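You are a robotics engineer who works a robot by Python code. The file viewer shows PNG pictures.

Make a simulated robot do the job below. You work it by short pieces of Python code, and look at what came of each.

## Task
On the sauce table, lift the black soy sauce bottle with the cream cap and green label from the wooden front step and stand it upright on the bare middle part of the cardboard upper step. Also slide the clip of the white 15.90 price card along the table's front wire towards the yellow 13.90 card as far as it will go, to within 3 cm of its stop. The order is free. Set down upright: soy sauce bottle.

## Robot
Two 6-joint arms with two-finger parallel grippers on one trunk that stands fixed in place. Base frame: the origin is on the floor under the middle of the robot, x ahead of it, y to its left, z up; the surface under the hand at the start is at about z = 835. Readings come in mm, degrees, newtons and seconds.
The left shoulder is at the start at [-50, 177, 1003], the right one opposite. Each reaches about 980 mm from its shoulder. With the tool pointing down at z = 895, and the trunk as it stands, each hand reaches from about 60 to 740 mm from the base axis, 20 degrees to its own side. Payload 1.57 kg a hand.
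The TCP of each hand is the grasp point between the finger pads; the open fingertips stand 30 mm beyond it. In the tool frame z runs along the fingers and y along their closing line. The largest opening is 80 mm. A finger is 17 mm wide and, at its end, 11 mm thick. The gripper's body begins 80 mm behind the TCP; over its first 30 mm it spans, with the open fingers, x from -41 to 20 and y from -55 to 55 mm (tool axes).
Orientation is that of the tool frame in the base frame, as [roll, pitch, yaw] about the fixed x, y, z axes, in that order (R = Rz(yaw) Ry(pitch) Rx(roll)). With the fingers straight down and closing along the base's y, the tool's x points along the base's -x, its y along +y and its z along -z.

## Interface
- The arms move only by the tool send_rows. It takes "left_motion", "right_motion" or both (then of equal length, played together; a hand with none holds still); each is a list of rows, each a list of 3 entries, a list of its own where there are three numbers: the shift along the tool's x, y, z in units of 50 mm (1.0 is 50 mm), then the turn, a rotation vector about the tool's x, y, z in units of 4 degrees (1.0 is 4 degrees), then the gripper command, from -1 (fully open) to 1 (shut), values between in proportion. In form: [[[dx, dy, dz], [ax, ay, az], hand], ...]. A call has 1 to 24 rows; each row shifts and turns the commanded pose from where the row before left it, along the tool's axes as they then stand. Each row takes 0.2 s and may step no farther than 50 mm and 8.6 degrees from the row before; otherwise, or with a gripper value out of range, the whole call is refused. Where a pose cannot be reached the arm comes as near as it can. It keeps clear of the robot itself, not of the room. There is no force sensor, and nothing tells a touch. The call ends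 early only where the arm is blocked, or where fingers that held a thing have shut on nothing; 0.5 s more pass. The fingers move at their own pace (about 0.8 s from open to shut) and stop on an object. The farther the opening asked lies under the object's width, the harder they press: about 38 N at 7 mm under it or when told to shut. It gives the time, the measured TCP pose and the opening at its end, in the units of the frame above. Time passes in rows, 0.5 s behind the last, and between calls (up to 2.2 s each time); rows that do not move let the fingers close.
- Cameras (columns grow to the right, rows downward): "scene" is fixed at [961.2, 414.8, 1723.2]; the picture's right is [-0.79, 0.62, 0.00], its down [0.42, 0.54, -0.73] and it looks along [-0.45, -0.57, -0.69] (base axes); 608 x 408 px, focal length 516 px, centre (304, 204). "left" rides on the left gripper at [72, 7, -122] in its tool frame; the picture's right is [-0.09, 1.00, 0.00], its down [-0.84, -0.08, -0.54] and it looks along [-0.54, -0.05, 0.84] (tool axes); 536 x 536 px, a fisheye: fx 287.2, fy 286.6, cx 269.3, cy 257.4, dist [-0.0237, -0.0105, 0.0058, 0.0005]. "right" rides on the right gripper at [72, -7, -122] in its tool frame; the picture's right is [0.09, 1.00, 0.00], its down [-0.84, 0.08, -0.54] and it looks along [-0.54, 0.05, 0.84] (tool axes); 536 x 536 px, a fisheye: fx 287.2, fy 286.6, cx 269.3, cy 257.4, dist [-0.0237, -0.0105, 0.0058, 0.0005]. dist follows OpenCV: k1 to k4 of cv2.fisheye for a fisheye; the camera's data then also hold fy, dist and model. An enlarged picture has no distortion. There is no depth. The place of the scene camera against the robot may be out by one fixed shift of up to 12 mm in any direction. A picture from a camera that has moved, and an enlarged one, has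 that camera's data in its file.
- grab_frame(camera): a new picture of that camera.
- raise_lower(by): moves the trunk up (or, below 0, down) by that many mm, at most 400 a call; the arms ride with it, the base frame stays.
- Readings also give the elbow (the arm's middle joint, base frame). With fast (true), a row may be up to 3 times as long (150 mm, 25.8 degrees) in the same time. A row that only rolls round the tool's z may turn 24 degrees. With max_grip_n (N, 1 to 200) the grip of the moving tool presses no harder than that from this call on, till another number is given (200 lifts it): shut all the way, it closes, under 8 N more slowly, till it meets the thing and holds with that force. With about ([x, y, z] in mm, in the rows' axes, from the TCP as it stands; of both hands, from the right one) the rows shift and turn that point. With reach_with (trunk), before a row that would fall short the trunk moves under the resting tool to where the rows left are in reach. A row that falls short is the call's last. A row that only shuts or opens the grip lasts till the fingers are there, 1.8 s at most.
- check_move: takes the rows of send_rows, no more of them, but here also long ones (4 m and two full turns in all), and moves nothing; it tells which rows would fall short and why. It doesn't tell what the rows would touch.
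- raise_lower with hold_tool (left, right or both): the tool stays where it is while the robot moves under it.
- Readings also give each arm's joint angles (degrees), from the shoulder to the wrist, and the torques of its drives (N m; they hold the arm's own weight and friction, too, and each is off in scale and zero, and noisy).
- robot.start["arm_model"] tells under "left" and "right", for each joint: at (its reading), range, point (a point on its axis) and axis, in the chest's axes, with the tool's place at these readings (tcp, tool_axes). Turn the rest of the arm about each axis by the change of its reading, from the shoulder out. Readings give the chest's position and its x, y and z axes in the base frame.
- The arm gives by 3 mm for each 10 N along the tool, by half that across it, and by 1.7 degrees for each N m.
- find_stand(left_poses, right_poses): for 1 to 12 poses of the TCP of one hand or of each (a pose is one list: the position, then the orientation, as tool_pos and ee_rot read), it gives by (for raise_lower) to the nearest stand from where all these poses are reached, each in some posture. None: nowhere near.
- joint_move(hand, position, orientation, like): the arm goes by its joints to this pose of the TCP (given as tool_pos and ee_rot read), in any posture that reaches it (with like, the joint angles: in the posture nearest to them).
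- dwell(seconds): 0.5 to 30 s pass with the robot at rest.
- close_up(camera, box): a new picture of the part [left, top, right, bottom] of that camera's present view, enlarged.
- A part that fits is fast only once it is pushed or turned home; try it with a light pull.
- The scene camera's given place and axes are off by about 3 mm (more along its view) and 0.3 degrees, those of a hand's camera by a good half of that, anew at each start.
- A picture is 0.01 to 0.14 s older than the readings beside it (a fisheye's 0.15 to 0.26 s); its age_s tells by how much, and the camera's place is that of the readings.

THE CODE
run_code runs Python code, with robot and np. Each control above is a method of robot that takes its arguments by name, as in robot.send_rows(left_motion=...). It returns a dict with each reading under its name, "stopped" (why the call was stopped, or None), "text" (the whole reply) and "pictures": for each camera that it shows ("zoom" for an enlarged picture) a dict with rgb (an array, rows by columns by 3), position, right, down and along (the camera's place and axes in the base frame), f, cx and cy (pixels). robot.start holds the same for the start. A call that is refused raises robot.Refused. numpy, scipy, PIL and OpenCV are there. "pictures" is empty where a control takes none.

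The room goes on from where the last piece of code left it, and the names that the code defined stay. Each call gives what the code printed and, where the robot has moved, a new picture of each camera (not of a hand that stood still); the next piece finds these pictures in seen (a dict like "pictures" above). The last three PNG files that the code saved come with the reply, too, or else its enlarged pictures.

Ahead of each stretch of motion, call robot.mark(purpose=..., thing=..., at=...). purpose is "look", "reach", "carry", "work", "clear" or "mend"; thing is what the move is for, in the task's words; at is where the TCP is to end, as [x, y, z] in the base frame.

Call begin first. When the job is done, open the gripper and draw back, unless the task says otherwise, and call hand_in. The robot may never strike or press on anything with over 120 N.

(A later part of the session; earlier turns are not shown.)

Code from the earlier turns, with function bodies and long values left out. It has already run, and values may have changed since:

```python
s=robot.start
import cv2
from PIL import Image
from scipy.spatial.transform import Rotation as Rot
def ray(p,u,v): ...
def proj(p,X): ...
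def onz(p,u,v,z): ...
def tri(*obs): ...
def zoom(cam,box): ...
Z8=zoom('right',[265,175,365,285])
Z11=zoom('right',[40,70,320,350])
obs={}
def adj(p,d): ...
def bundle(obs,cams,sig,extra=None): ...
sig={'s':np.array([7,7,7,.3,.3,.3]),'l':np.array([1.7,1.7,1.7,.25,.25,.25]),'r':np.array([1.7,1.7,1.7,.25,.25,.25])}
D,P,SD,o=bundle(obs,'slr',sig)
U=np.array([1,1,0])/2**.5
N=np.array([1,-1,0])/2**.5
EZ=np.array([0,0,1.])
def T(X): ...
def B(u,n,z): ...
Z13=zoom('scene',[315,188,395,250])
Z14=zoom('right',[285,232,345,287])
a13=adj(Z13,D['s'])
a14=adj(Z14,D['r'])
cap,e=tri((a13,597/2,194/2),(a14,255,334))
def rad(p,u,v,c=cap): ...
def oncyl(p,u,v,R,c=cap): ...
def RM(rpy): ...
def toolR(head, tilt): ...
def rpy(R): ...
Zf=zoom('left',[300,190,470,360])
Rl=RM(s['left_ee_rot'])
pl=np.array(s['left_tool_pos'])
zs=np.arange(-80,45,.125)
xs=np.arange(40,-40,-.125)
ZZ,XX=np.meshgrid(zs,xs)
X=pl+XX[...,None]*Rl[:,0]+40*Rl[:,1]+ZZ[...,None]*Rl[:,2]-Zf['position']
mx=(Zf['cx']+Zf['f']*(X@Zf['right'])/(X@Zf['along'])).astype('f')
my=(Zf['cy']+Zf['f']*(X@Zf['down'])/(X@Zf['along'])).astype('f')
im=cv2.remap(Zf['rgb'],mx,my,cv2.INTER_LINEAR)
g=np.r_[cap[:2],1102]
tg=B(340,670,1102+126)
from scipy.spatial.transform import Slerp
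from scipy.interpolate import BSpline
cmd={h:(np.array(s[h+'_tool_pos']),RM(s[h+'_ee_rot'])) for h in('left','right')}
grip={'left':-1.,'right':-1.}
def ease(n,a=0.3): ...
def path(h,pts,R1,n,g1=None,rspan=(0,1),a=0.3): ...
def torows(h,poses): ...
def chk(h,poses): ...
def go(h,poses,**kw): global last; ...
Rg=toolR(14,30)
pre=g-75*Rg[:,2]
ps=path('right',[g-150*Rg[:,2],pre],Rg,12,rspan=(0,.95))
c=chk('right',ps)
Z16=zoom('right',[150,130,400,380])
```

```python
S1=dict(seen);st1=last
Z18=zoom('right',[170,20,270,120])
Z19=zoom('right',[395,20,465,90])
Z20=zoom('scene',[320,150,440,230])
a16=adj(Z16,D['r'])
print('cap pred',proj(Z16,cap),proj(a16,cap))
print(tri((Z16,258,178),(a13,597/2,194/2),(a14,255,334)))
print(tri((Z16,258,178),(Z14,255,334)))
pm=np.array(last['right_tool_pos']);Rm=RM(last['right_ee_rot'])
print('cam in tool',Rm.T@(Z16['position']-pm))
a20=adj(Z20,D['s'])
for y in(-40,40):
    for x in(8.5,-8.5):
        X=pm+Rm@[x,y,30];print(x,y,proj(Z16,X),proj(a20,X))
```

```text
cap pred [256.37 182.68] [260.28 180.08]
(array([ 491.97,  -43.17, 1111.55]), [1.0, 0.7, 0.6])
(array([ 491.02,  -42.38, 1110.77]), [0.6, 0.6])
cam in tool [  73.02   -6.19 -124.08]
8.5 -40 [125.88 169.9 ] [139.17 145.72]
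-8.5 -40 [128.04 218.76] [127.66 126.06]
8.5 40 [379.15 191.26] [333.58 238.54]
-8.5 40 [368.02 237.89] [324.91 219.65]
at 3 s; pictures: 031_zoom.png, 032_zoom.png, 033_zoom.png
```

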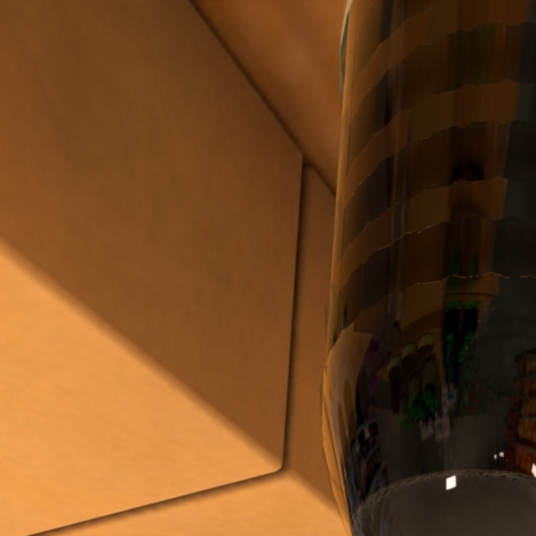

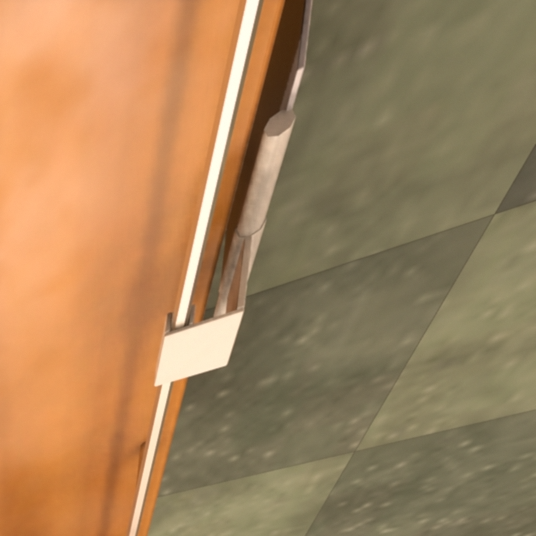

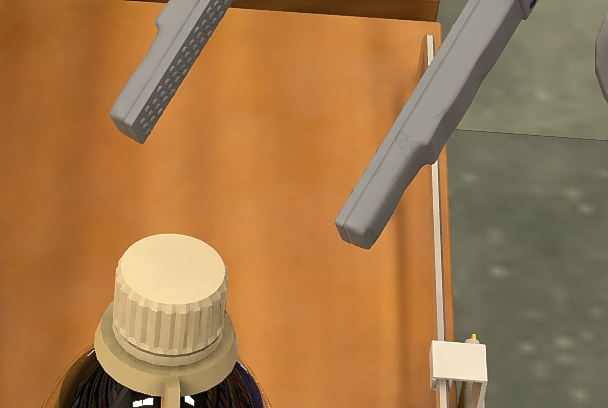

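```python
obs['cap']=[('r',Z14,(255,334)),('s',Z13,(298.5,97)),('q',Z16,(258,178))]
obs['seam'].append(('q',Z18,(283,468)))
obs['seamb']=[('q',Z18,(303,160)),('r',Z8,(51,388)),('r',Z11,(467,381))]
for k,uv in zip('ABCD',[(162,336),(243,311),(227,365),(155,386)]): obs['w'+k].append(('q',Z19,uv))
obs['wbar1'].append(('q',Z19,(280,123)))
obs['f1']=[('q',Z16,(131,166)),('s',Z20,(143,143))]
obs['f2']=[('q',Z16,(389,188)),('s',Z20,(343,240))]
sig['q']=sig['r']
pc,Rc=cmd['right']
def ex(Pp): return list(((Pp['f1']+Pp['f2'])/2-(pc+Rc@[8.5,0,30]))/1.5)
D2,P2,SD2,o2=bundle(obs,'slrq',sig,ex)
print(D2,o2.cost)
for n in P2: print(n,P2[n],T(P2[n]),SD2[n])
print('finger mid vs cmd',(P2['f1']+P2['f2'])/2-(pc+Rc@[8.5,0,30]))
```

```text
{'s': array([-3.07, -1.43, -6.17, -0.12, -0.05,  0.02]), 'l': array([-0.96,  1.09, -0.79,  0.31,  0.17,  0.04]), 'r': array([ 0.57, -0.83,  0.69, -0.03, -0.06, -0.03]), 'q': array([-0.39,  0.07,  0.74,  0.05, -0.06, -0.08])} 12.404559489178734
wA [505.27 145.47 867.34] [460.14 254.42 867.34] [1.71 1.73 2.46]
wB [487.7  162.79 867.91] [459.96 229.75 867.91] [1.67 1.77 2.47]
wC [504.24 179.19 868.07] [483.26 229.85 868.07] [1.73 1.83 2.49]
wD [521.51 162.48 867.61] [483.65 253.87 867.61] [1.76 1.78 2.49]
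yA [ 242.19 -117.48  866.15] [ 88.18 254.33 866.15] [1.49 1.52 3.06]
yB [ 225.21 -100.36  866.55] [ 88.28 230.21 866.55] [1.51 1.51 3.06]
yC [241.41 -84.09 866.22] [111.25 230.16 866.22] [1.49 1.48 2.99]
yD [ 258.65 -100.71  866.02] [111.68 254.11 866.02] [1.45 1.48 2.97]
cap [ 491.86  -42.95 1111.62] [ 317.43  378.16 1111.62] [1.38 1.1  1.28]
seam [644.35 -91.52 960.6 ] [390.91 520.34 960.6 ] [2.27 1.45 2.13]
corner [ 242.15 -495.11  962.14] [-178.87  521.32  962.14] [2.1  4.53 5.16]
barcode [449.86 -55.21 880.99] [279.06 357.14 880.99] [1.77 1.44 3.62]
post [322.78 -30.58 832.45] [206.61 249.86 832.45] [1.52 1.6  3.15]
wbar1 [465.03 138.97 837.01] [427.1  230.56 837.01] [1.65 1.77 2.67]
wbar2 [527.8  201.71 836.62] [515.84 230.59 836.62] [1.86 1.97 2.75]
wcardT1 [456.33 133.19 832.64] [416.86 228.5  832.64] [1.64 1.75 2.74]
wcardB1 [456.57 134.36 745.46] [417.85 227.84 745.46] [1.98 2.05 4.45]
wcardT2 [534.67 211.14 831.36] [527.36 228.77 831.36] [2.22 2.22 3.74]
ycardT2 [271.64 -52.48 833.11] [154.97 229.19 833.11] [1.49 1.52 3.14]
ycardT1 [ 193.31 -130.04  831.64] [ 44.74 228.65 831.64] [1.66 1.64 3.46]
seamb [644.9  -91.13 835.37] [391.58 520.45 835.37] [3.64 1.6  4.06]
f1 [ 460.53  -93.4  1116.86] [ 259.6   391.69 1116.86] [1.48 1.08 1.2 ]
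f2 [ 441.14  -14.27 1116.9 ] [ 301.84  322.02 1116.9 ] [1.42 1.16 1.19]
finger mid vs cmd [ 0.73 -0.12 -0.26]
at 3 s; pictures: none, as the robot has not moved
```

```python
g=np.array([491.5,-43,1101.])
ps=path('right',[g],Rg,6,g1=-0.5)
ps.append((g,Rg,-0.5))
ps.append((g,Rg,1.))
go('right',ps)
Z21=zoom('right',[170,150,380,360])
Z22=zoom('scene',[280,170,450,330])
```

```text
stopped None t 5.6
cmd [ 491.5  -43.  1101. ] [-180.   60. -166.]
tool_pos [491.7, -45.2, 1101.4]
ee_rot [179.7, 60.2, -166.3]
width 36.8
joint angles [-14.7, -11.4, 0.0, 105.3, -3.9, 22.5, 2.4]
joint torques [-1.05, -9.5, 0.67, -9.78, -0.07, -0.7, -0.03]
chest [-79.2, -1.0, 1007.3]
at 6 s; pictures: scene, right, 035_zoom.png, 036_zoom.png
```

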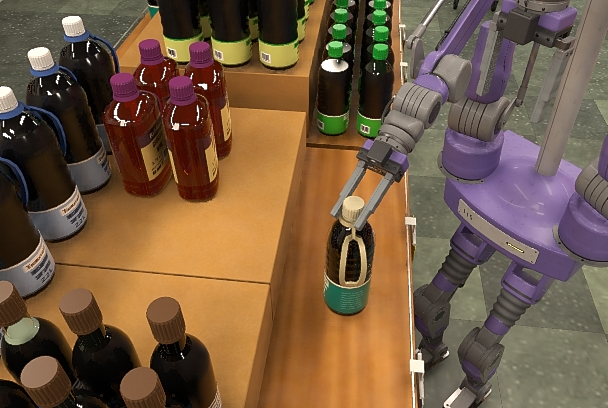

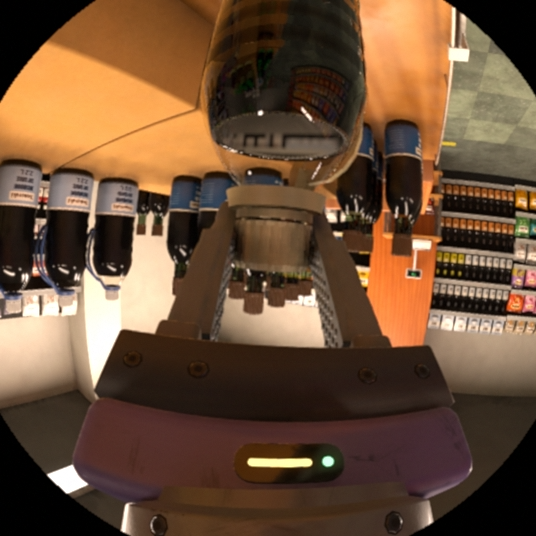

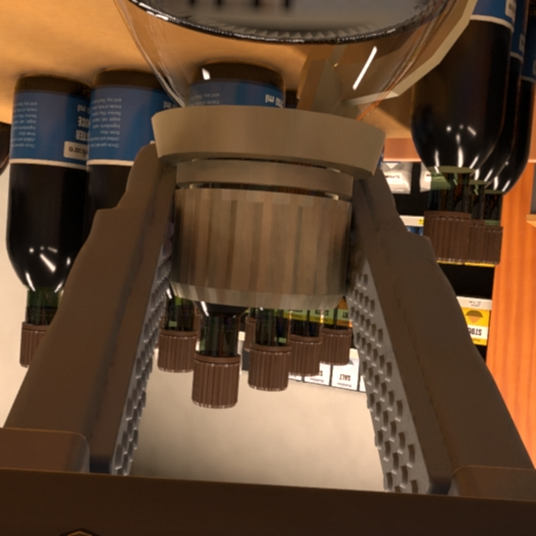

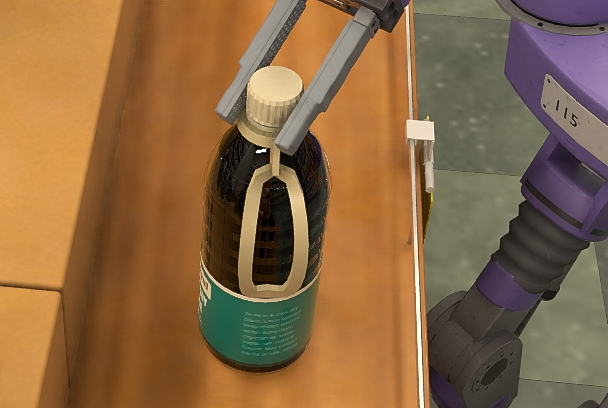

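```python
tg=B(340,665,1101+126)
robot.mark(purpose='carry',thing='soy sauce bottle',at=[float(v) for v in tg])
ps=path('right',[g+140*EZ,g+168*EZ+35*N+3*U],toolR(11.5,30),12,rspan=(.4,1),a=.35)
go('right',ps)
Z23=zoom('right',[170,150,380,360])
Z24=zoom('scene',[220,90,470,300])
```

```text
stopped None t 8.5
cmd [ 518.37  -65.63 1269.  ] [-180.    60.  -168.5]
tool_pos [520.3, -67.5, 1268.0]
ee_rot [179.7, 60.1, -168.7]
width 36.8
joint angles [-12.3, -11.4, 0.0, 74.2, -3.0, 22.4, 1.8]
joint torques [-1.14, -9.96, 0.6, -15.29, -0.05, -3.51, -0.02]
chest [-78.5, -0.8, 1007.5]
at 8 s; pictures: scene, right, 039_zoom.png, 040_zoom.png
```

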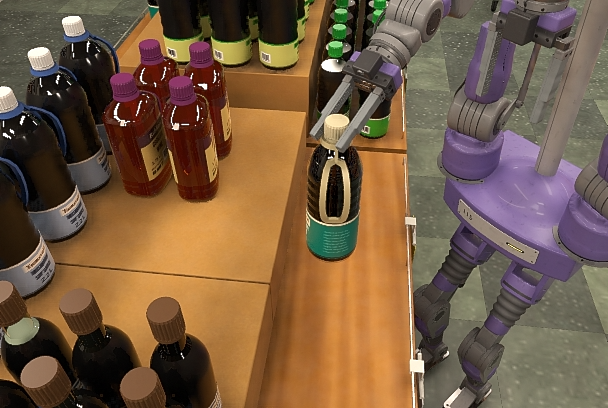

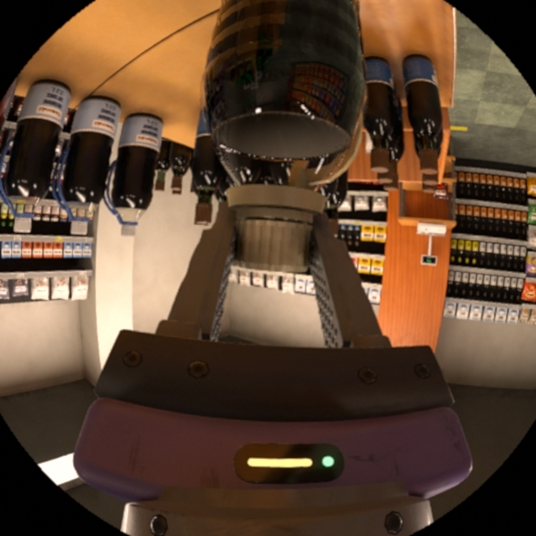

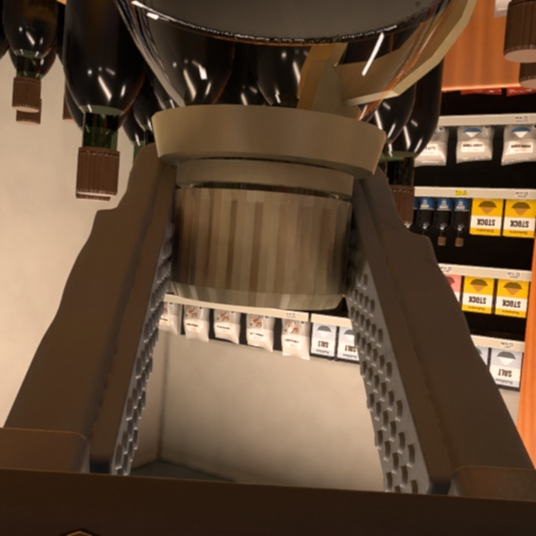

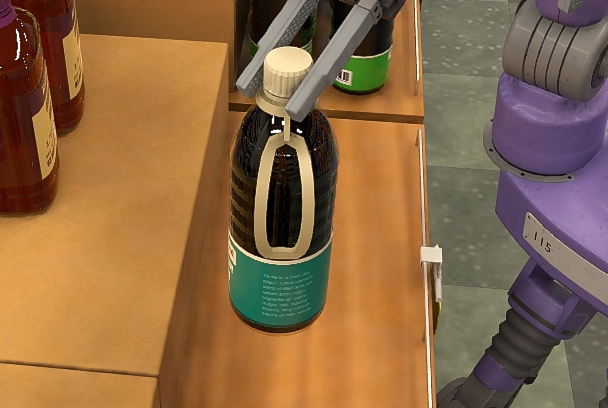

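```python
Rt=toolR(-4,30)
ps=path('right',[tg+42*EZ-60*N,tg+40*EZ,tg+12*EZ],Rt,15,rspan=(0,.9),a=.4)
ps+=[(tg+dz*EZ,Rt,1.) for dz in(8,5,2.5,1)]
c=chk('right',ps)
if 'every row is in reach' in c['text']:
    go('right',ps)
    Z25=zoom('right',[170,150,380,360])
    Z26=zoom('scene',[80,100,350,300])
```

```text
max step 25.371380974073137 1.6153964468390987
every row is in reach
stopped None t 12.8
cmd [ 710.64 -229.81 1228.  ] [180.  60. 176.]
tool_pos [711.6, -231.9, 1230.6]
ee_rot [-180.0, 60.3, 176.1]
width 36.8
joint angles [4.5, 19.9, 0.0, 74.1, 2.1, 22.1, -1.7]
joint torques [-0.74, -20.78, 0.56, -10.39, -0.02, -0.46, -0.06]
chest [-79.0, -0.7, 1007.6]
at 13 s; pictures: scene, right, 044_zoom.png, 045_zoom.png
```

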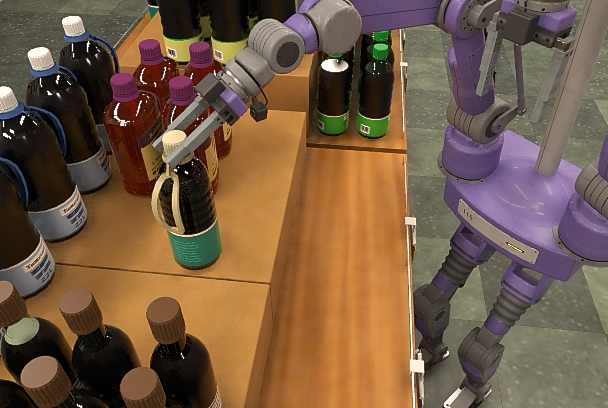

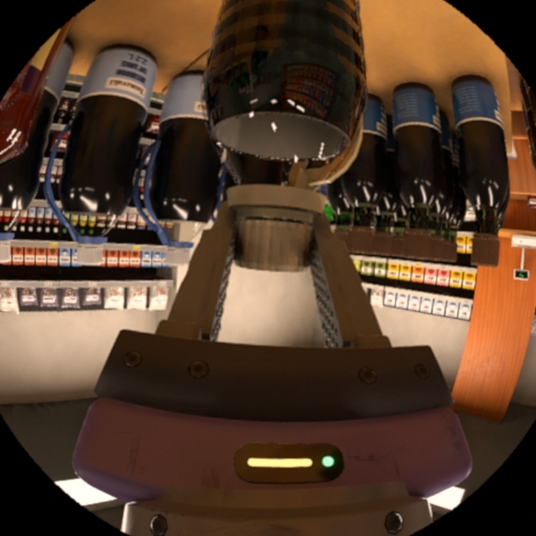

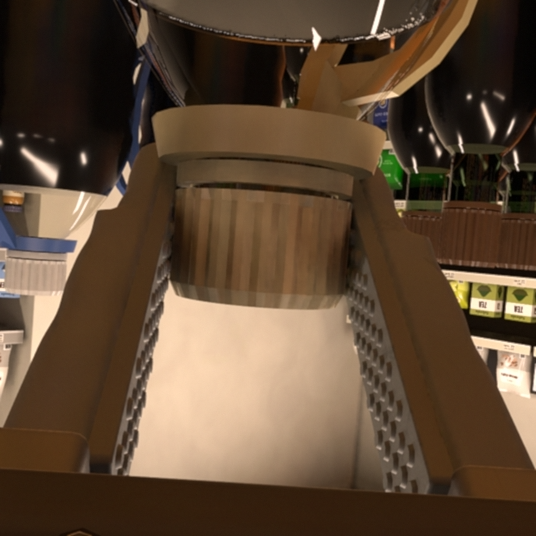

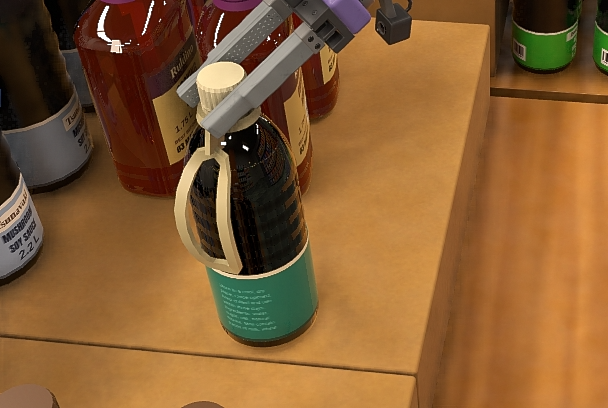

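```python
rest=np.array([400,-215,1290.])
robot.mark(purpose='clear',thing='soy sauce bottle',at=[float(v) for v in rest])
p0=cmd['right'][0]
grip['right']=-1.
ps=[(p0,Rt,-1.)]+path('right',[p0-120*Rt[:,2],rest],toolR(-4,85),14,rspan=(.22,1))
c=chk('right',ps)
if 'every row is in reach' in c['text']:
    go('right',ps)
    Z27=zoom('scene',[80,100,350,300])
```

```text
max step 29.184704788816024 6.423726041395268
every row is in reach
stopped None t 16.6
cmd [ 400. -215. 1290.] [180.   5. 176.]
tool_pos [399.9, -216.1, 1290.5]
ee_rot [179.9, 5.0, 176.1]
width 80.0
joint angles [6.1, 5.2, 0.0, 46.7, 1.1, 77.4, -2.2]
joint torques [0.01, -13.23, 0.63, -8.31, 0.12, 0.08, -0.1]
chest [-80.0, -0.0, 1006.3]
at 17 s; pictures: scene, right, 049_zoom.png
```

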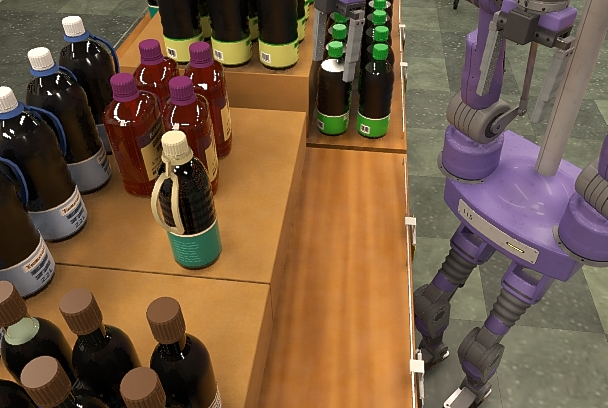

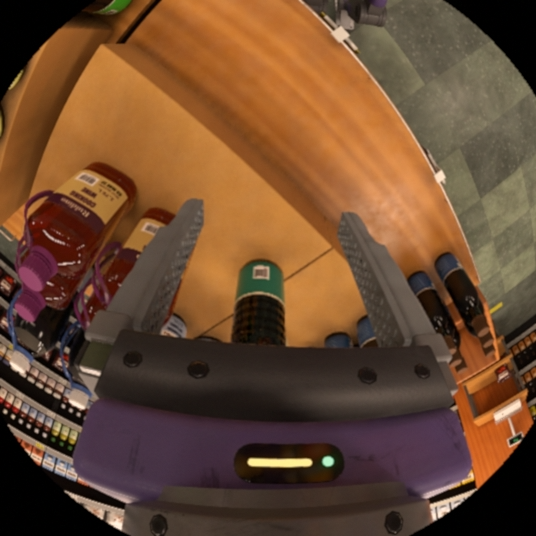

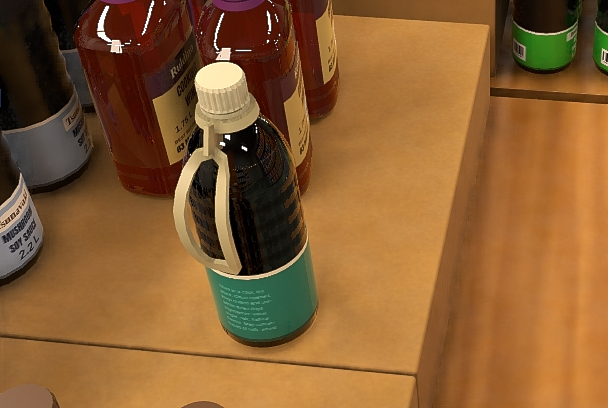

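```python
S2=dict(seen)
print(proj(S2['right'],P2['post']))
Z28=zoom('right',[410,145,466,201])
Z29=zoom('right',[322,15,402,95])
Z30=zoom('scene',[392,345,452,400])
```

```text
[366.34  82.49]
at 17 s; pictures: 051_zoom.png, 052_zoom.png, 053_zoom.png
```

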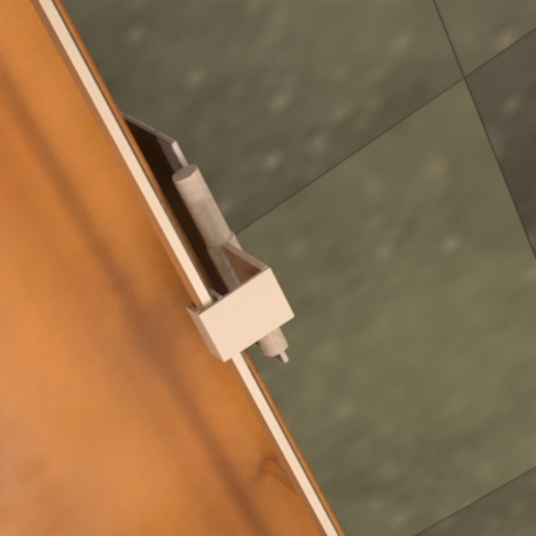

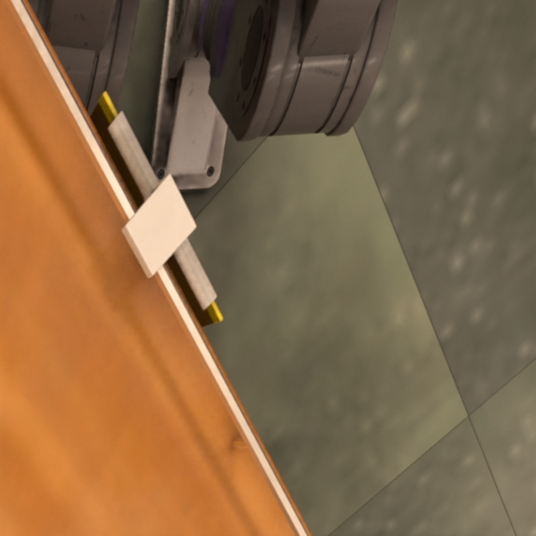

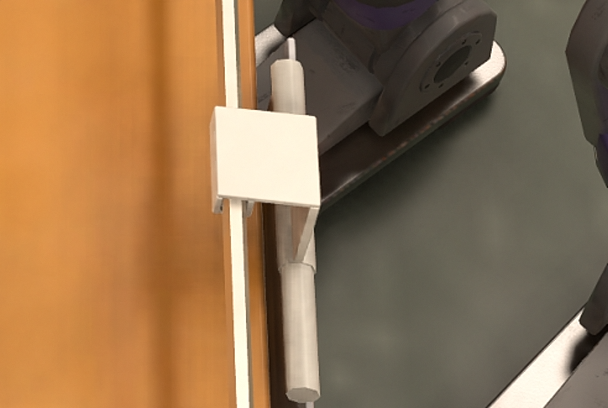

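```python
wc=np.mean([P2['w'+k] for k in 'ABCD'],0);print(T(wc))
gc=B(471.8,242.0,880);Rcl=toolR(45,90)
ps=path('left',[gc+190*EZ,gc+45*EZ],Rcl,15,g1=-0.2,rspan=(0,.8),a=.35)
c=chk('left',ps)
c2=robot.check_move(left_motion=torows('left',ps+[(gc,Rcl,0)]+[(gc-d*U,Rcl,0) for d in(50,100,150,200,255)]));print(c2['text'])
if 'every row is in reach' in c2['text']:
    robot.mark(purpose='reach',thing='clip of the white 15.90 price card',at=[float(v) for v in gc])
    go('left',ps)
    Z31=zoom('left',[190,90,360,260])
    Z32=zoom('scene',[365,300,485,408])
    Z33=zoom('right',[405,145,485,225])
```

```text
[471.75 241.97 867.73]
max step 41.02528049658038 5.029842639412314
every row is in reach
every row is in reach
stopped None t 19.9
cmd [504.73 162.49 925.  ] [-180.    0. -135.]
tool_pos [502.8, 162.6, 925.8]
ee_rot [-180.0, 0.0, -134.9]
width 47.7
joint angles [-1.5, 22.2, 0.0, 109.0, -0.2, 82.4, 46.6]
joint torques [0.49, -18.15, 0.09, -6.99, -0.07, -0.12, 0.13]
chest [-79.9, -0.0, 1006.3]
at 20 s; pictures: scene, left, 057_zoom.png, 058_zoom.png, 059_zoom.png
```

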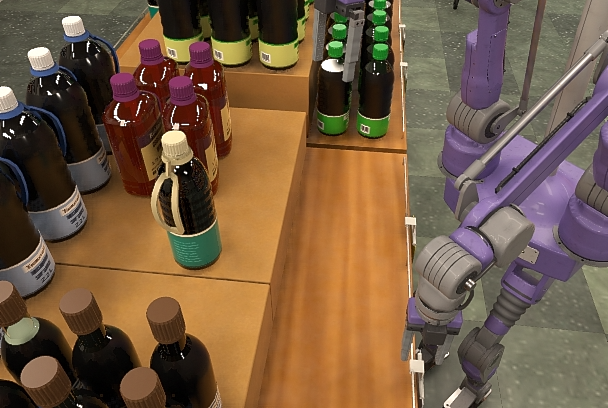

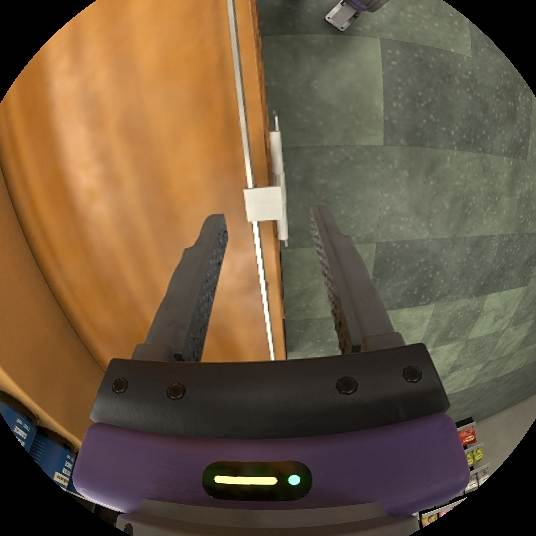

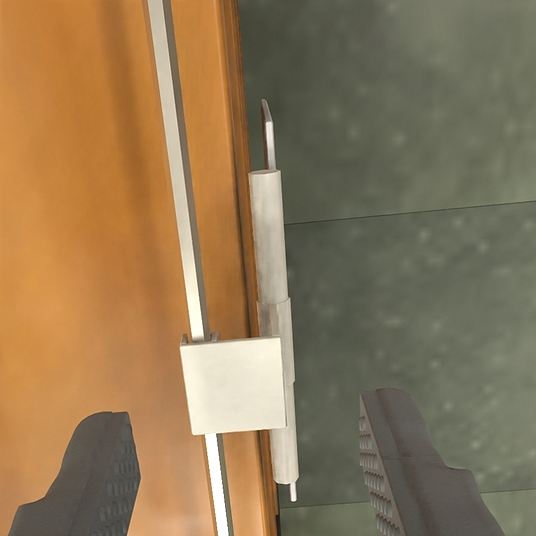

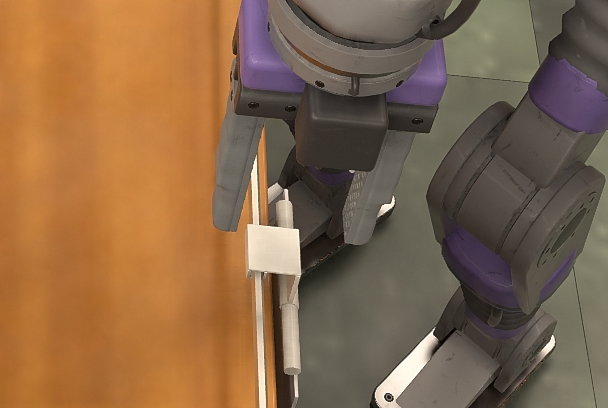

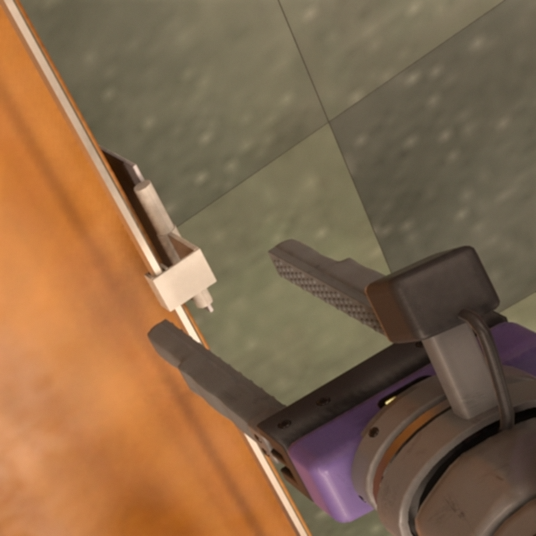

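```python
for k,a_,b_,c_ in zip('ABCD',[(180,347),(280,337),(286,428),(193,435)],[(248,225),(298,229),(300,274),(250,269)],[(152,279),(199,249),(216,280),(169,311)]):
    obs['w'+k]+=[('m',Z31,a_),('s',Z32,b_),('t',Z33,c_)]
for k,uv in zip('ABCD',[(124,228),(171,176),(196,226),(150,277)]): obs['y'+k].append(('t',Z29,uv))
obs['i1']=[('m',Z31,(127,412)),('t',Z33,(167,320))]
obs['i2']=[('m',Z31,(140,477)),('s',Z32,(236,231))]
obs['o1']=[('m',Z31,(361,394)),('t',Z33,(269,251)),('s',Z32,(343,210))]
obs['o2']=[('m',Z31,(360,461)),('t',Z33,(281,277)),('s',Z32,(345,242))]
sig['m']=sig['t']=np.array([2.2,2.2,2.2,.3,.3,.3])
pl2,Rl2=cmd['left']
def ex2(Pp): return ex(Pp)+list((sum(Pp[k] for k in('i1','i2','o1','o2'))/4-(pl2+Rl2@[0,0,30]))/1.8)
D3,P3,SD3,o3=bundle(obs,'slrqmt',sig,ex2)
print(D3,o3.cost)
for n in P3: print(n,T(P3[n]),SD3[n])
fm=sum(P3[k] for k in('i1','i2','o1','o2'))/4;wc=np.mean([P3['w'+k] for k in 'ABCD'],0);yc=np.mean([P3['y'+k] for k in 'ABCD'],0)
print('tips',T(fm),'clip',T(wc),'yellow',T(yc),'diff',T(wc-fm))
```

```text
{'s': array([-0.34, -1.77, -5.52, -0.2 , -0.04, -0.14]), 'l': array([-0.95,  1.03, -0.32,  0.3 ,  0.12, -0.08]), 'r': array([ 0.5 , -0.82,  1.05, -0.05, -0.06, -0.18]), 'q': array([-0.37, -0.24,  0.81,  0.01, -0.09, -0.2 ]), 'm': array([-0.56,  0.2 , -1.  , -0.09,  0.1 ,  0.07]), 't': array([ 2.01, -0.37, -3.76, -0.15, -0.81,  0.97])} 26.946511026426528
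wA [460.39 255.39 867.04] [1.25 1.28 1.62]
wB [460.15 230.89 867.51] [1.22 1.31 1.63]
wC [483.81 230.94 867.63] [1.27 1.36 1.65]
wD [484.   255.09 867.32] [1.29 1.32 1.64]
yA [ 88.05 254.53 866.2 ] [1.25 1.29 2.46]
yB [ 88.34 230.2  867.26] [1.27 1.29 2.44]
yC [111.14 230.1  866.92] [1.24 1.26 2.39]
yD [111.45 254.34 865.94] [1.21 1.26 2.37]
cap [ 317.15  378.88 1111.75] [1.18 0.99 1.04]
seam [390.43 521.5  960.71] [1.91 1.31 1.73]
corner [-179.52  520.58  963.03] [2.11 4.25 4.94]
barcode [278.76 357.79 881.06] [1.53 1.21 3.19]
post [206.52 250.3  832.46] [1.27 1.37 2.48]
wbar1 [427.35 231.56 836.65] [1.25 1.36 1.83]
wbar2 [516.25 231.79 836.18] [1.39 1.47 1.91]
wcardT1 [417.09 229.45 832.31] [1.25 1.33 1.91]
wcardB1 [418.08 228.81 745.06] [1.61 1.63 3.73]
wcardT2 [527.87 229.99 830.78] [1.81 1.76 3.12]
ycardT2 [154.92 229.45 833.25] [1.22 1.28 2.49]
ycardT1 [ 44.68 228.63 832.01] [1.41 1.42 2.85]
seamb [390.63 521.27 835.91] [3.46 1.39 3.82]
f1 [ 259.2   392.22 1117.03] [1.42 1.01 1.02]
f2 [ 301.69  322.63 1116.98] [1.32 1.1  0.97]
i1 [462.89 264.72 898.71] [1.35 1.29 1.91]
i2 [480.76 265.33 894.66] [1.35 1.29 1.63]
o1 [464.56 214.7  895.33] [1.2  1.36 1.67]
o2 [480.88 215.01 895.42] [1.24 1.41 1.65]
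tips [472.27 239.94 896.03] clip [472.09 243.08 867.38] yellow [ 99.74 242.29 866.58] diff [ -0.19   3.14 -28.66]
at 20 s; pictures: none, as the robot has not moved
```

```python
gc=B(471.6,244.8,879.5)
ps=path('left',[gc+25*EZ,gc],Rcl,5)
ps+=[(gc,Rcl,-0.2),(gc,Rcl,1.)]
go('left',ps,max_grip_n=15)
Z34=zoom('left',[190,130,360,300])
Z35=zoom('right',[405,145,485,225])
```

```text
stopped None t 23.0
cmd [506.57 160.37 879.5 ] [-180.    0. -135.]
tool_pos [506.0, 159.6, 879.1]
ee_rot [-180.0, 0.0, -134.9]
width 24.1
joint angles [-1.7, 26.6, 0.0, 115.9, -0.2, 82.4, 46.9]
joint torques [-0.96, -18.64, 0.38, -7.04, 0.63, -0.42, 0.05]
chest [-80.0, 0.3, 1006.3]
at 23 s; pictures: scene, left, 062_zoom.png, 063_zoom.png
```

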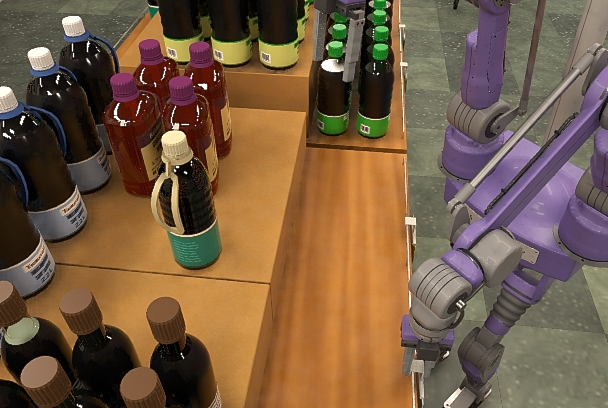

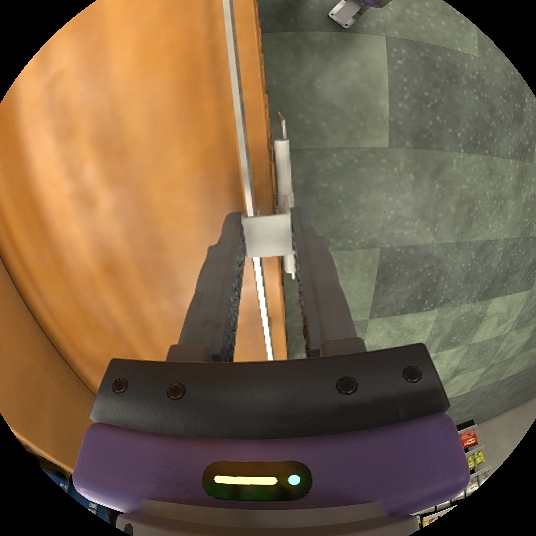

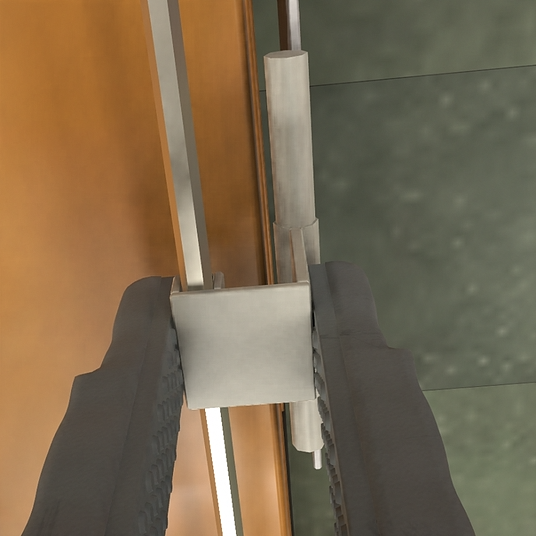

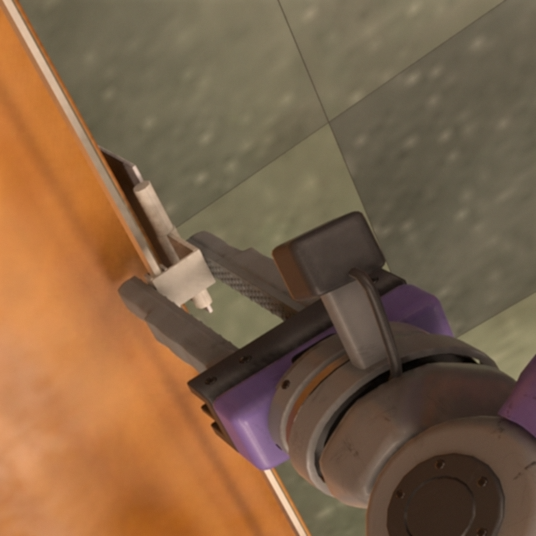

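```python
robot.mark(purpose='work',thing='clip of the white 15.90 price card',at=[float(v) for v in B(219,244,879.5)])
ps=path('left',[B(250,244.0,879.5)],Rcl,16,a=.35)
go('left',ps)
print(T(last['left_tool_pos']))
Z36=zoom('left',[190,130,360,300])
Z37=zoom('left',[170,30,370,230])
Z38=zoom('right',[322,15,432,125])
```

```text
stopped None t 26.5
cmd [349.31   4.24 879.5 ] [-180.    0. -135.]
tool_pos [350.8, 4.4, 877.8]
ee_rot [179.8, 0.2, -134.9]
width 24.0
joint angles [-24.3, 11.1, 0.0, 126.6, -3.4, 83.0, 69.7]
joint torques [-1.01, -13.85, 0.47, -5.92, 0.57, -0.43, 0.09]
chest [-79.8, 0.1, 1006.3]
[251.16 244.94 877.8 ]
at 27 s; pictures: scene, left, 066_zoom.png, 067_zoom.png, 068_zoom.png
```

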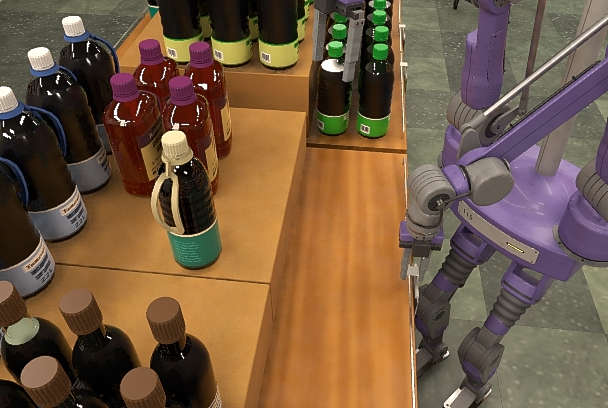

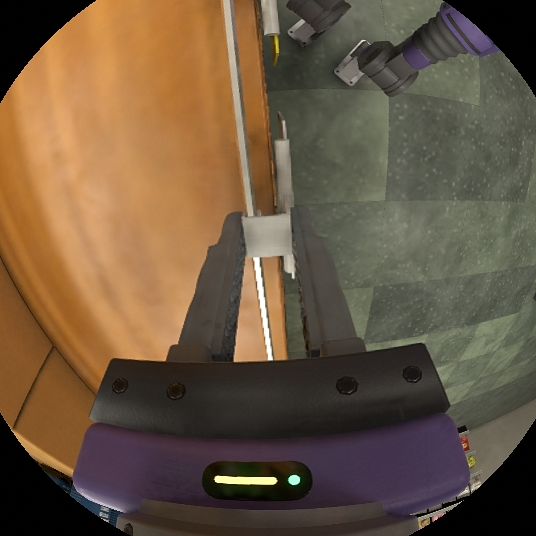

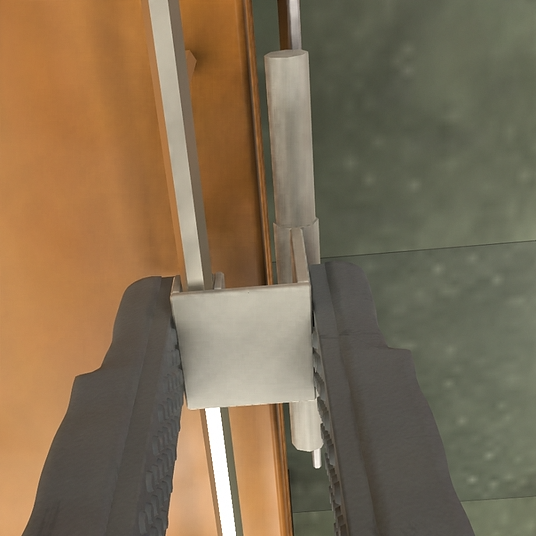

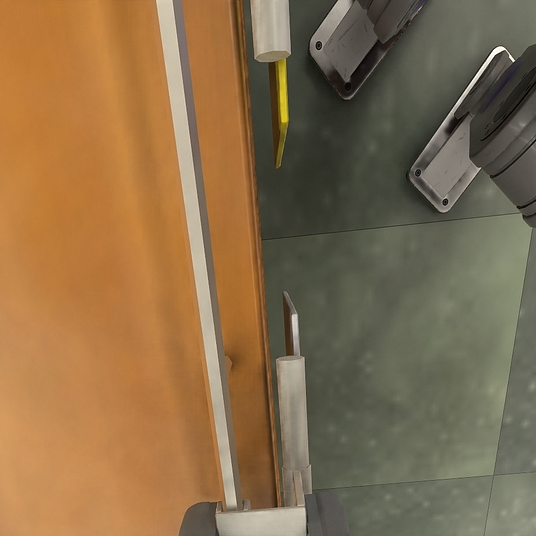

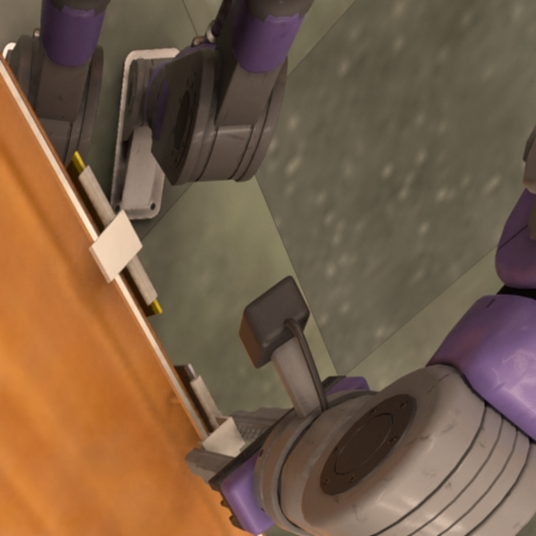

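```python
ps=[(B(uu,244.0,879.5),Rcl,1.) for uu in(246,240,234,229,225,222,219.5,217.5)]
go('left',ps)
print(T(last['left_tool_pos']))
Z39=zoom('left',[190,130,360,300])
Z40=zoom('left',[170,30,370,230])
Z41=zoom('right',[322,15,432,125])
```

```text
stopped None t 28.4
cmd [326.33 -18.74 879.5 ] [-180.    0. -135.]
tool_pos [330.5, -15.3, 879.0]
ee_rot [179.9, 0.5, -134.9]
width 24.5
joint angles [-28.3, 10.0, 0.0, 127.5, -4.2, 83.2, 73.6]
joint torques [-6.5, -13.85, 0.63, -4.69, 3.87, 0.68, 0.12]
chest [-79.8, 1.1, 1006.7]
[222.88 244.52 879.  ]
at 28 s; pictures: scene, left, 071_zoom.png, 072_zoom.png, 073_zoom.png
```

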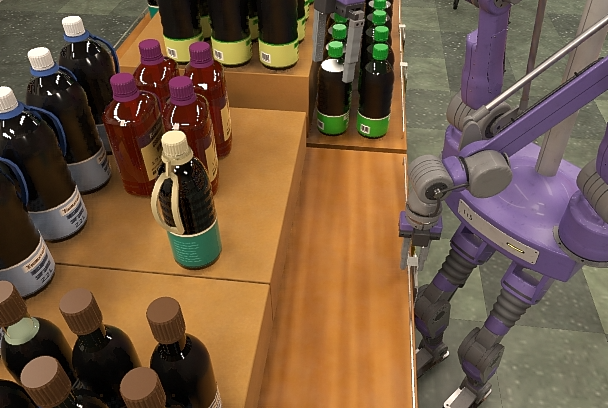

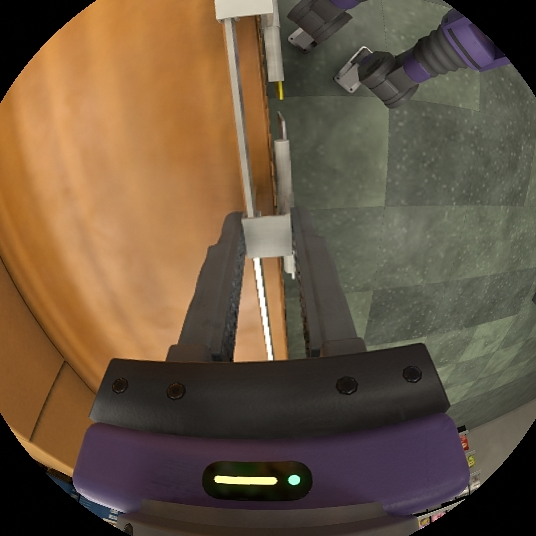

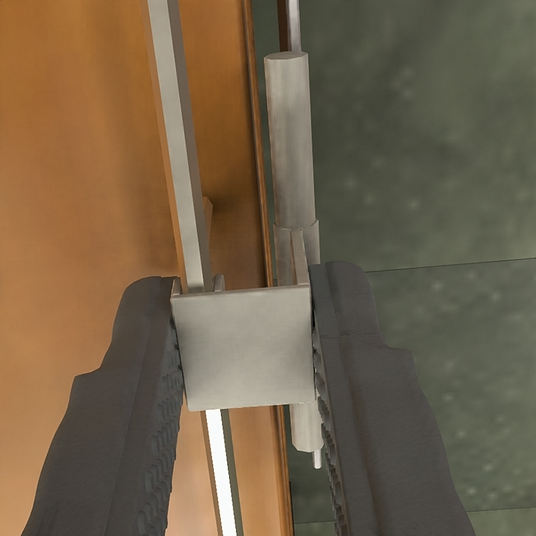

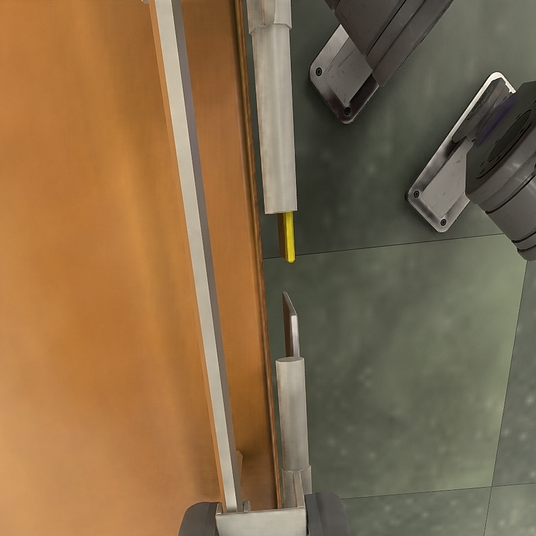

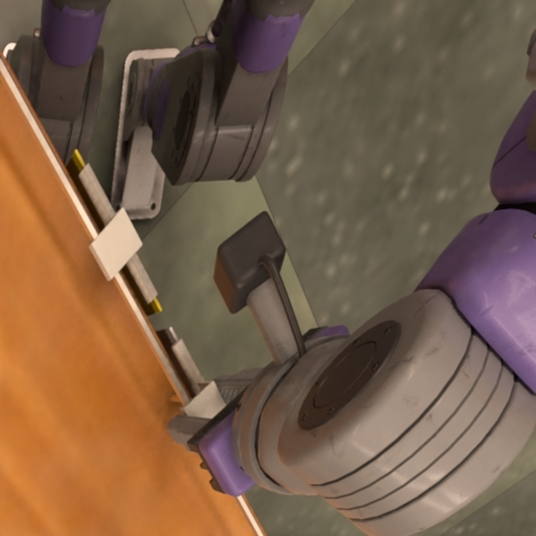

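```python
end=B(270,200,1080)
robot.mark(purpose='clear',thing='clip of the white 15.90 price card',at=[float(v) for v in end])
p1=B(220,244,879.5)
first=[(p1,Rcl,-0.3),(p1,Rcl,-0.3),(p1,Rcl,-0.3)]
keep=cmd['left'];cmd['left']=(p1,Rcl);grip['left']=-0.3
ps=first+path('left',[p1+120*EZ,end],Rcl,9,g1=-1.,rspan=(0,.7))
cmd['left']=keep
c=chk('left',ps)
if 'every row is in reach' in c['text']:
    go('left',ps,max_grip_n=200)
    Z42=zoom('scene',[355,200,475,300])
    Z43=zoom('right',[322,15,432,125])
    Z44=zoom('scene',[0,80,400,408])
```

```text
max step 30.40546356984406 5.4295464646609885e-15
every row is in reach
stopped None t 31.3
cmd [ 332.34   49.5  1080.  ] [-180.    0. -135.]
tool_pos [331.9, 49.1, 1080.5]
ee_rot [180.0, -0.1, -134.9]
width 80.1
joint angles [-20.5, -9.2, 0.0, 88.8, -2.6, 82.9, 65.8]
joint torques [0.92, -8.84, 0.25, -8.1, -0.22, -0.1, -0.03]
chest [-80.8, -0.0, 1007.2]
at 31 s; pictures: scene, left, 077_zoom.png, 078_zoom.png, 079_zoom.png
```

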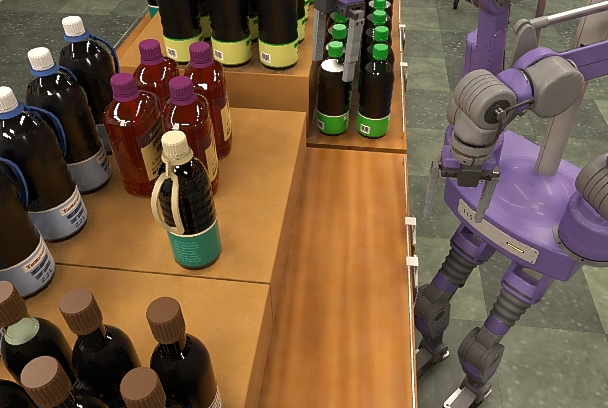

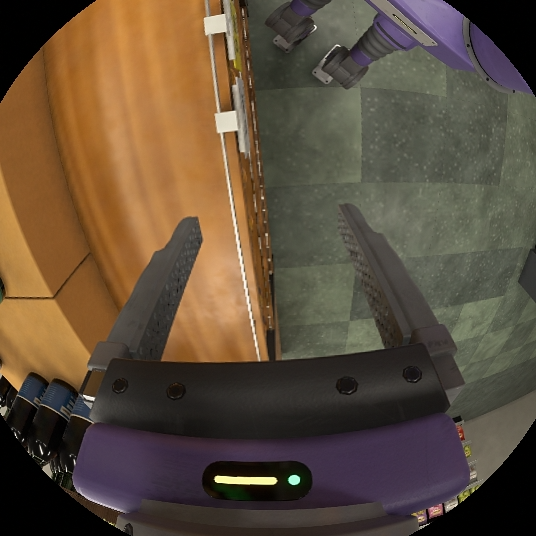

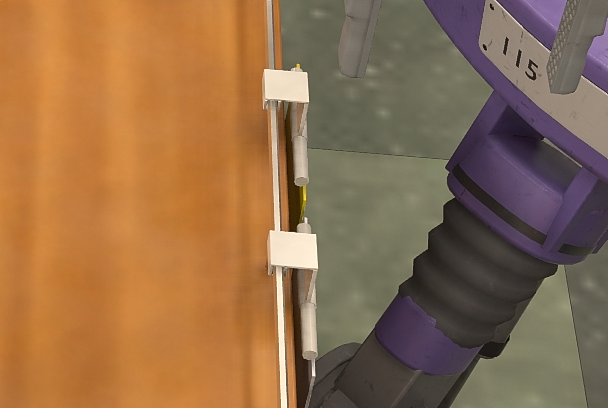

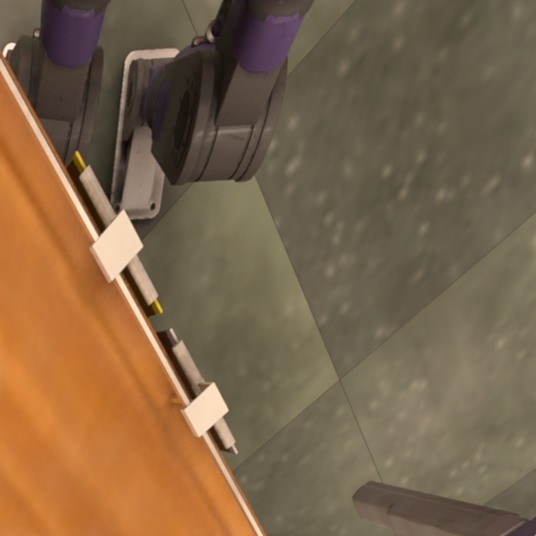

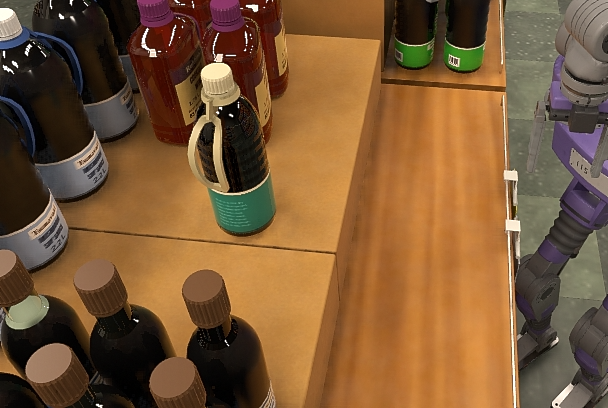

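```python
a42=adj(Z42,D3['s']);a44=adj(Z44,D3['s'])
print('white clip',T(onz(a42,294,249,867)),'leading edge',T(onz(a42,293,232,867)),'post',T(P3['post']))
print('yellow clip',T(onz(a42,287,85,867)),'was',T(yc))
print('bottle cap',T(onz(a44,216,71,1112+127)))
```

```text
white clip [222.63 242.24 867.  ] leading edge [210.74 242.34 867.  ] post [206.52 250.3  832.46]
yellow clip [ 99.52 241.85 867.  ] was [ 99.74 242.29 866.58]
bottle cap [ 335.28  669.94 1239.  ]
at 31 s; pictures: none, as the robot has not moved
```

Request:
hand_in()

```text
Handed in.
```

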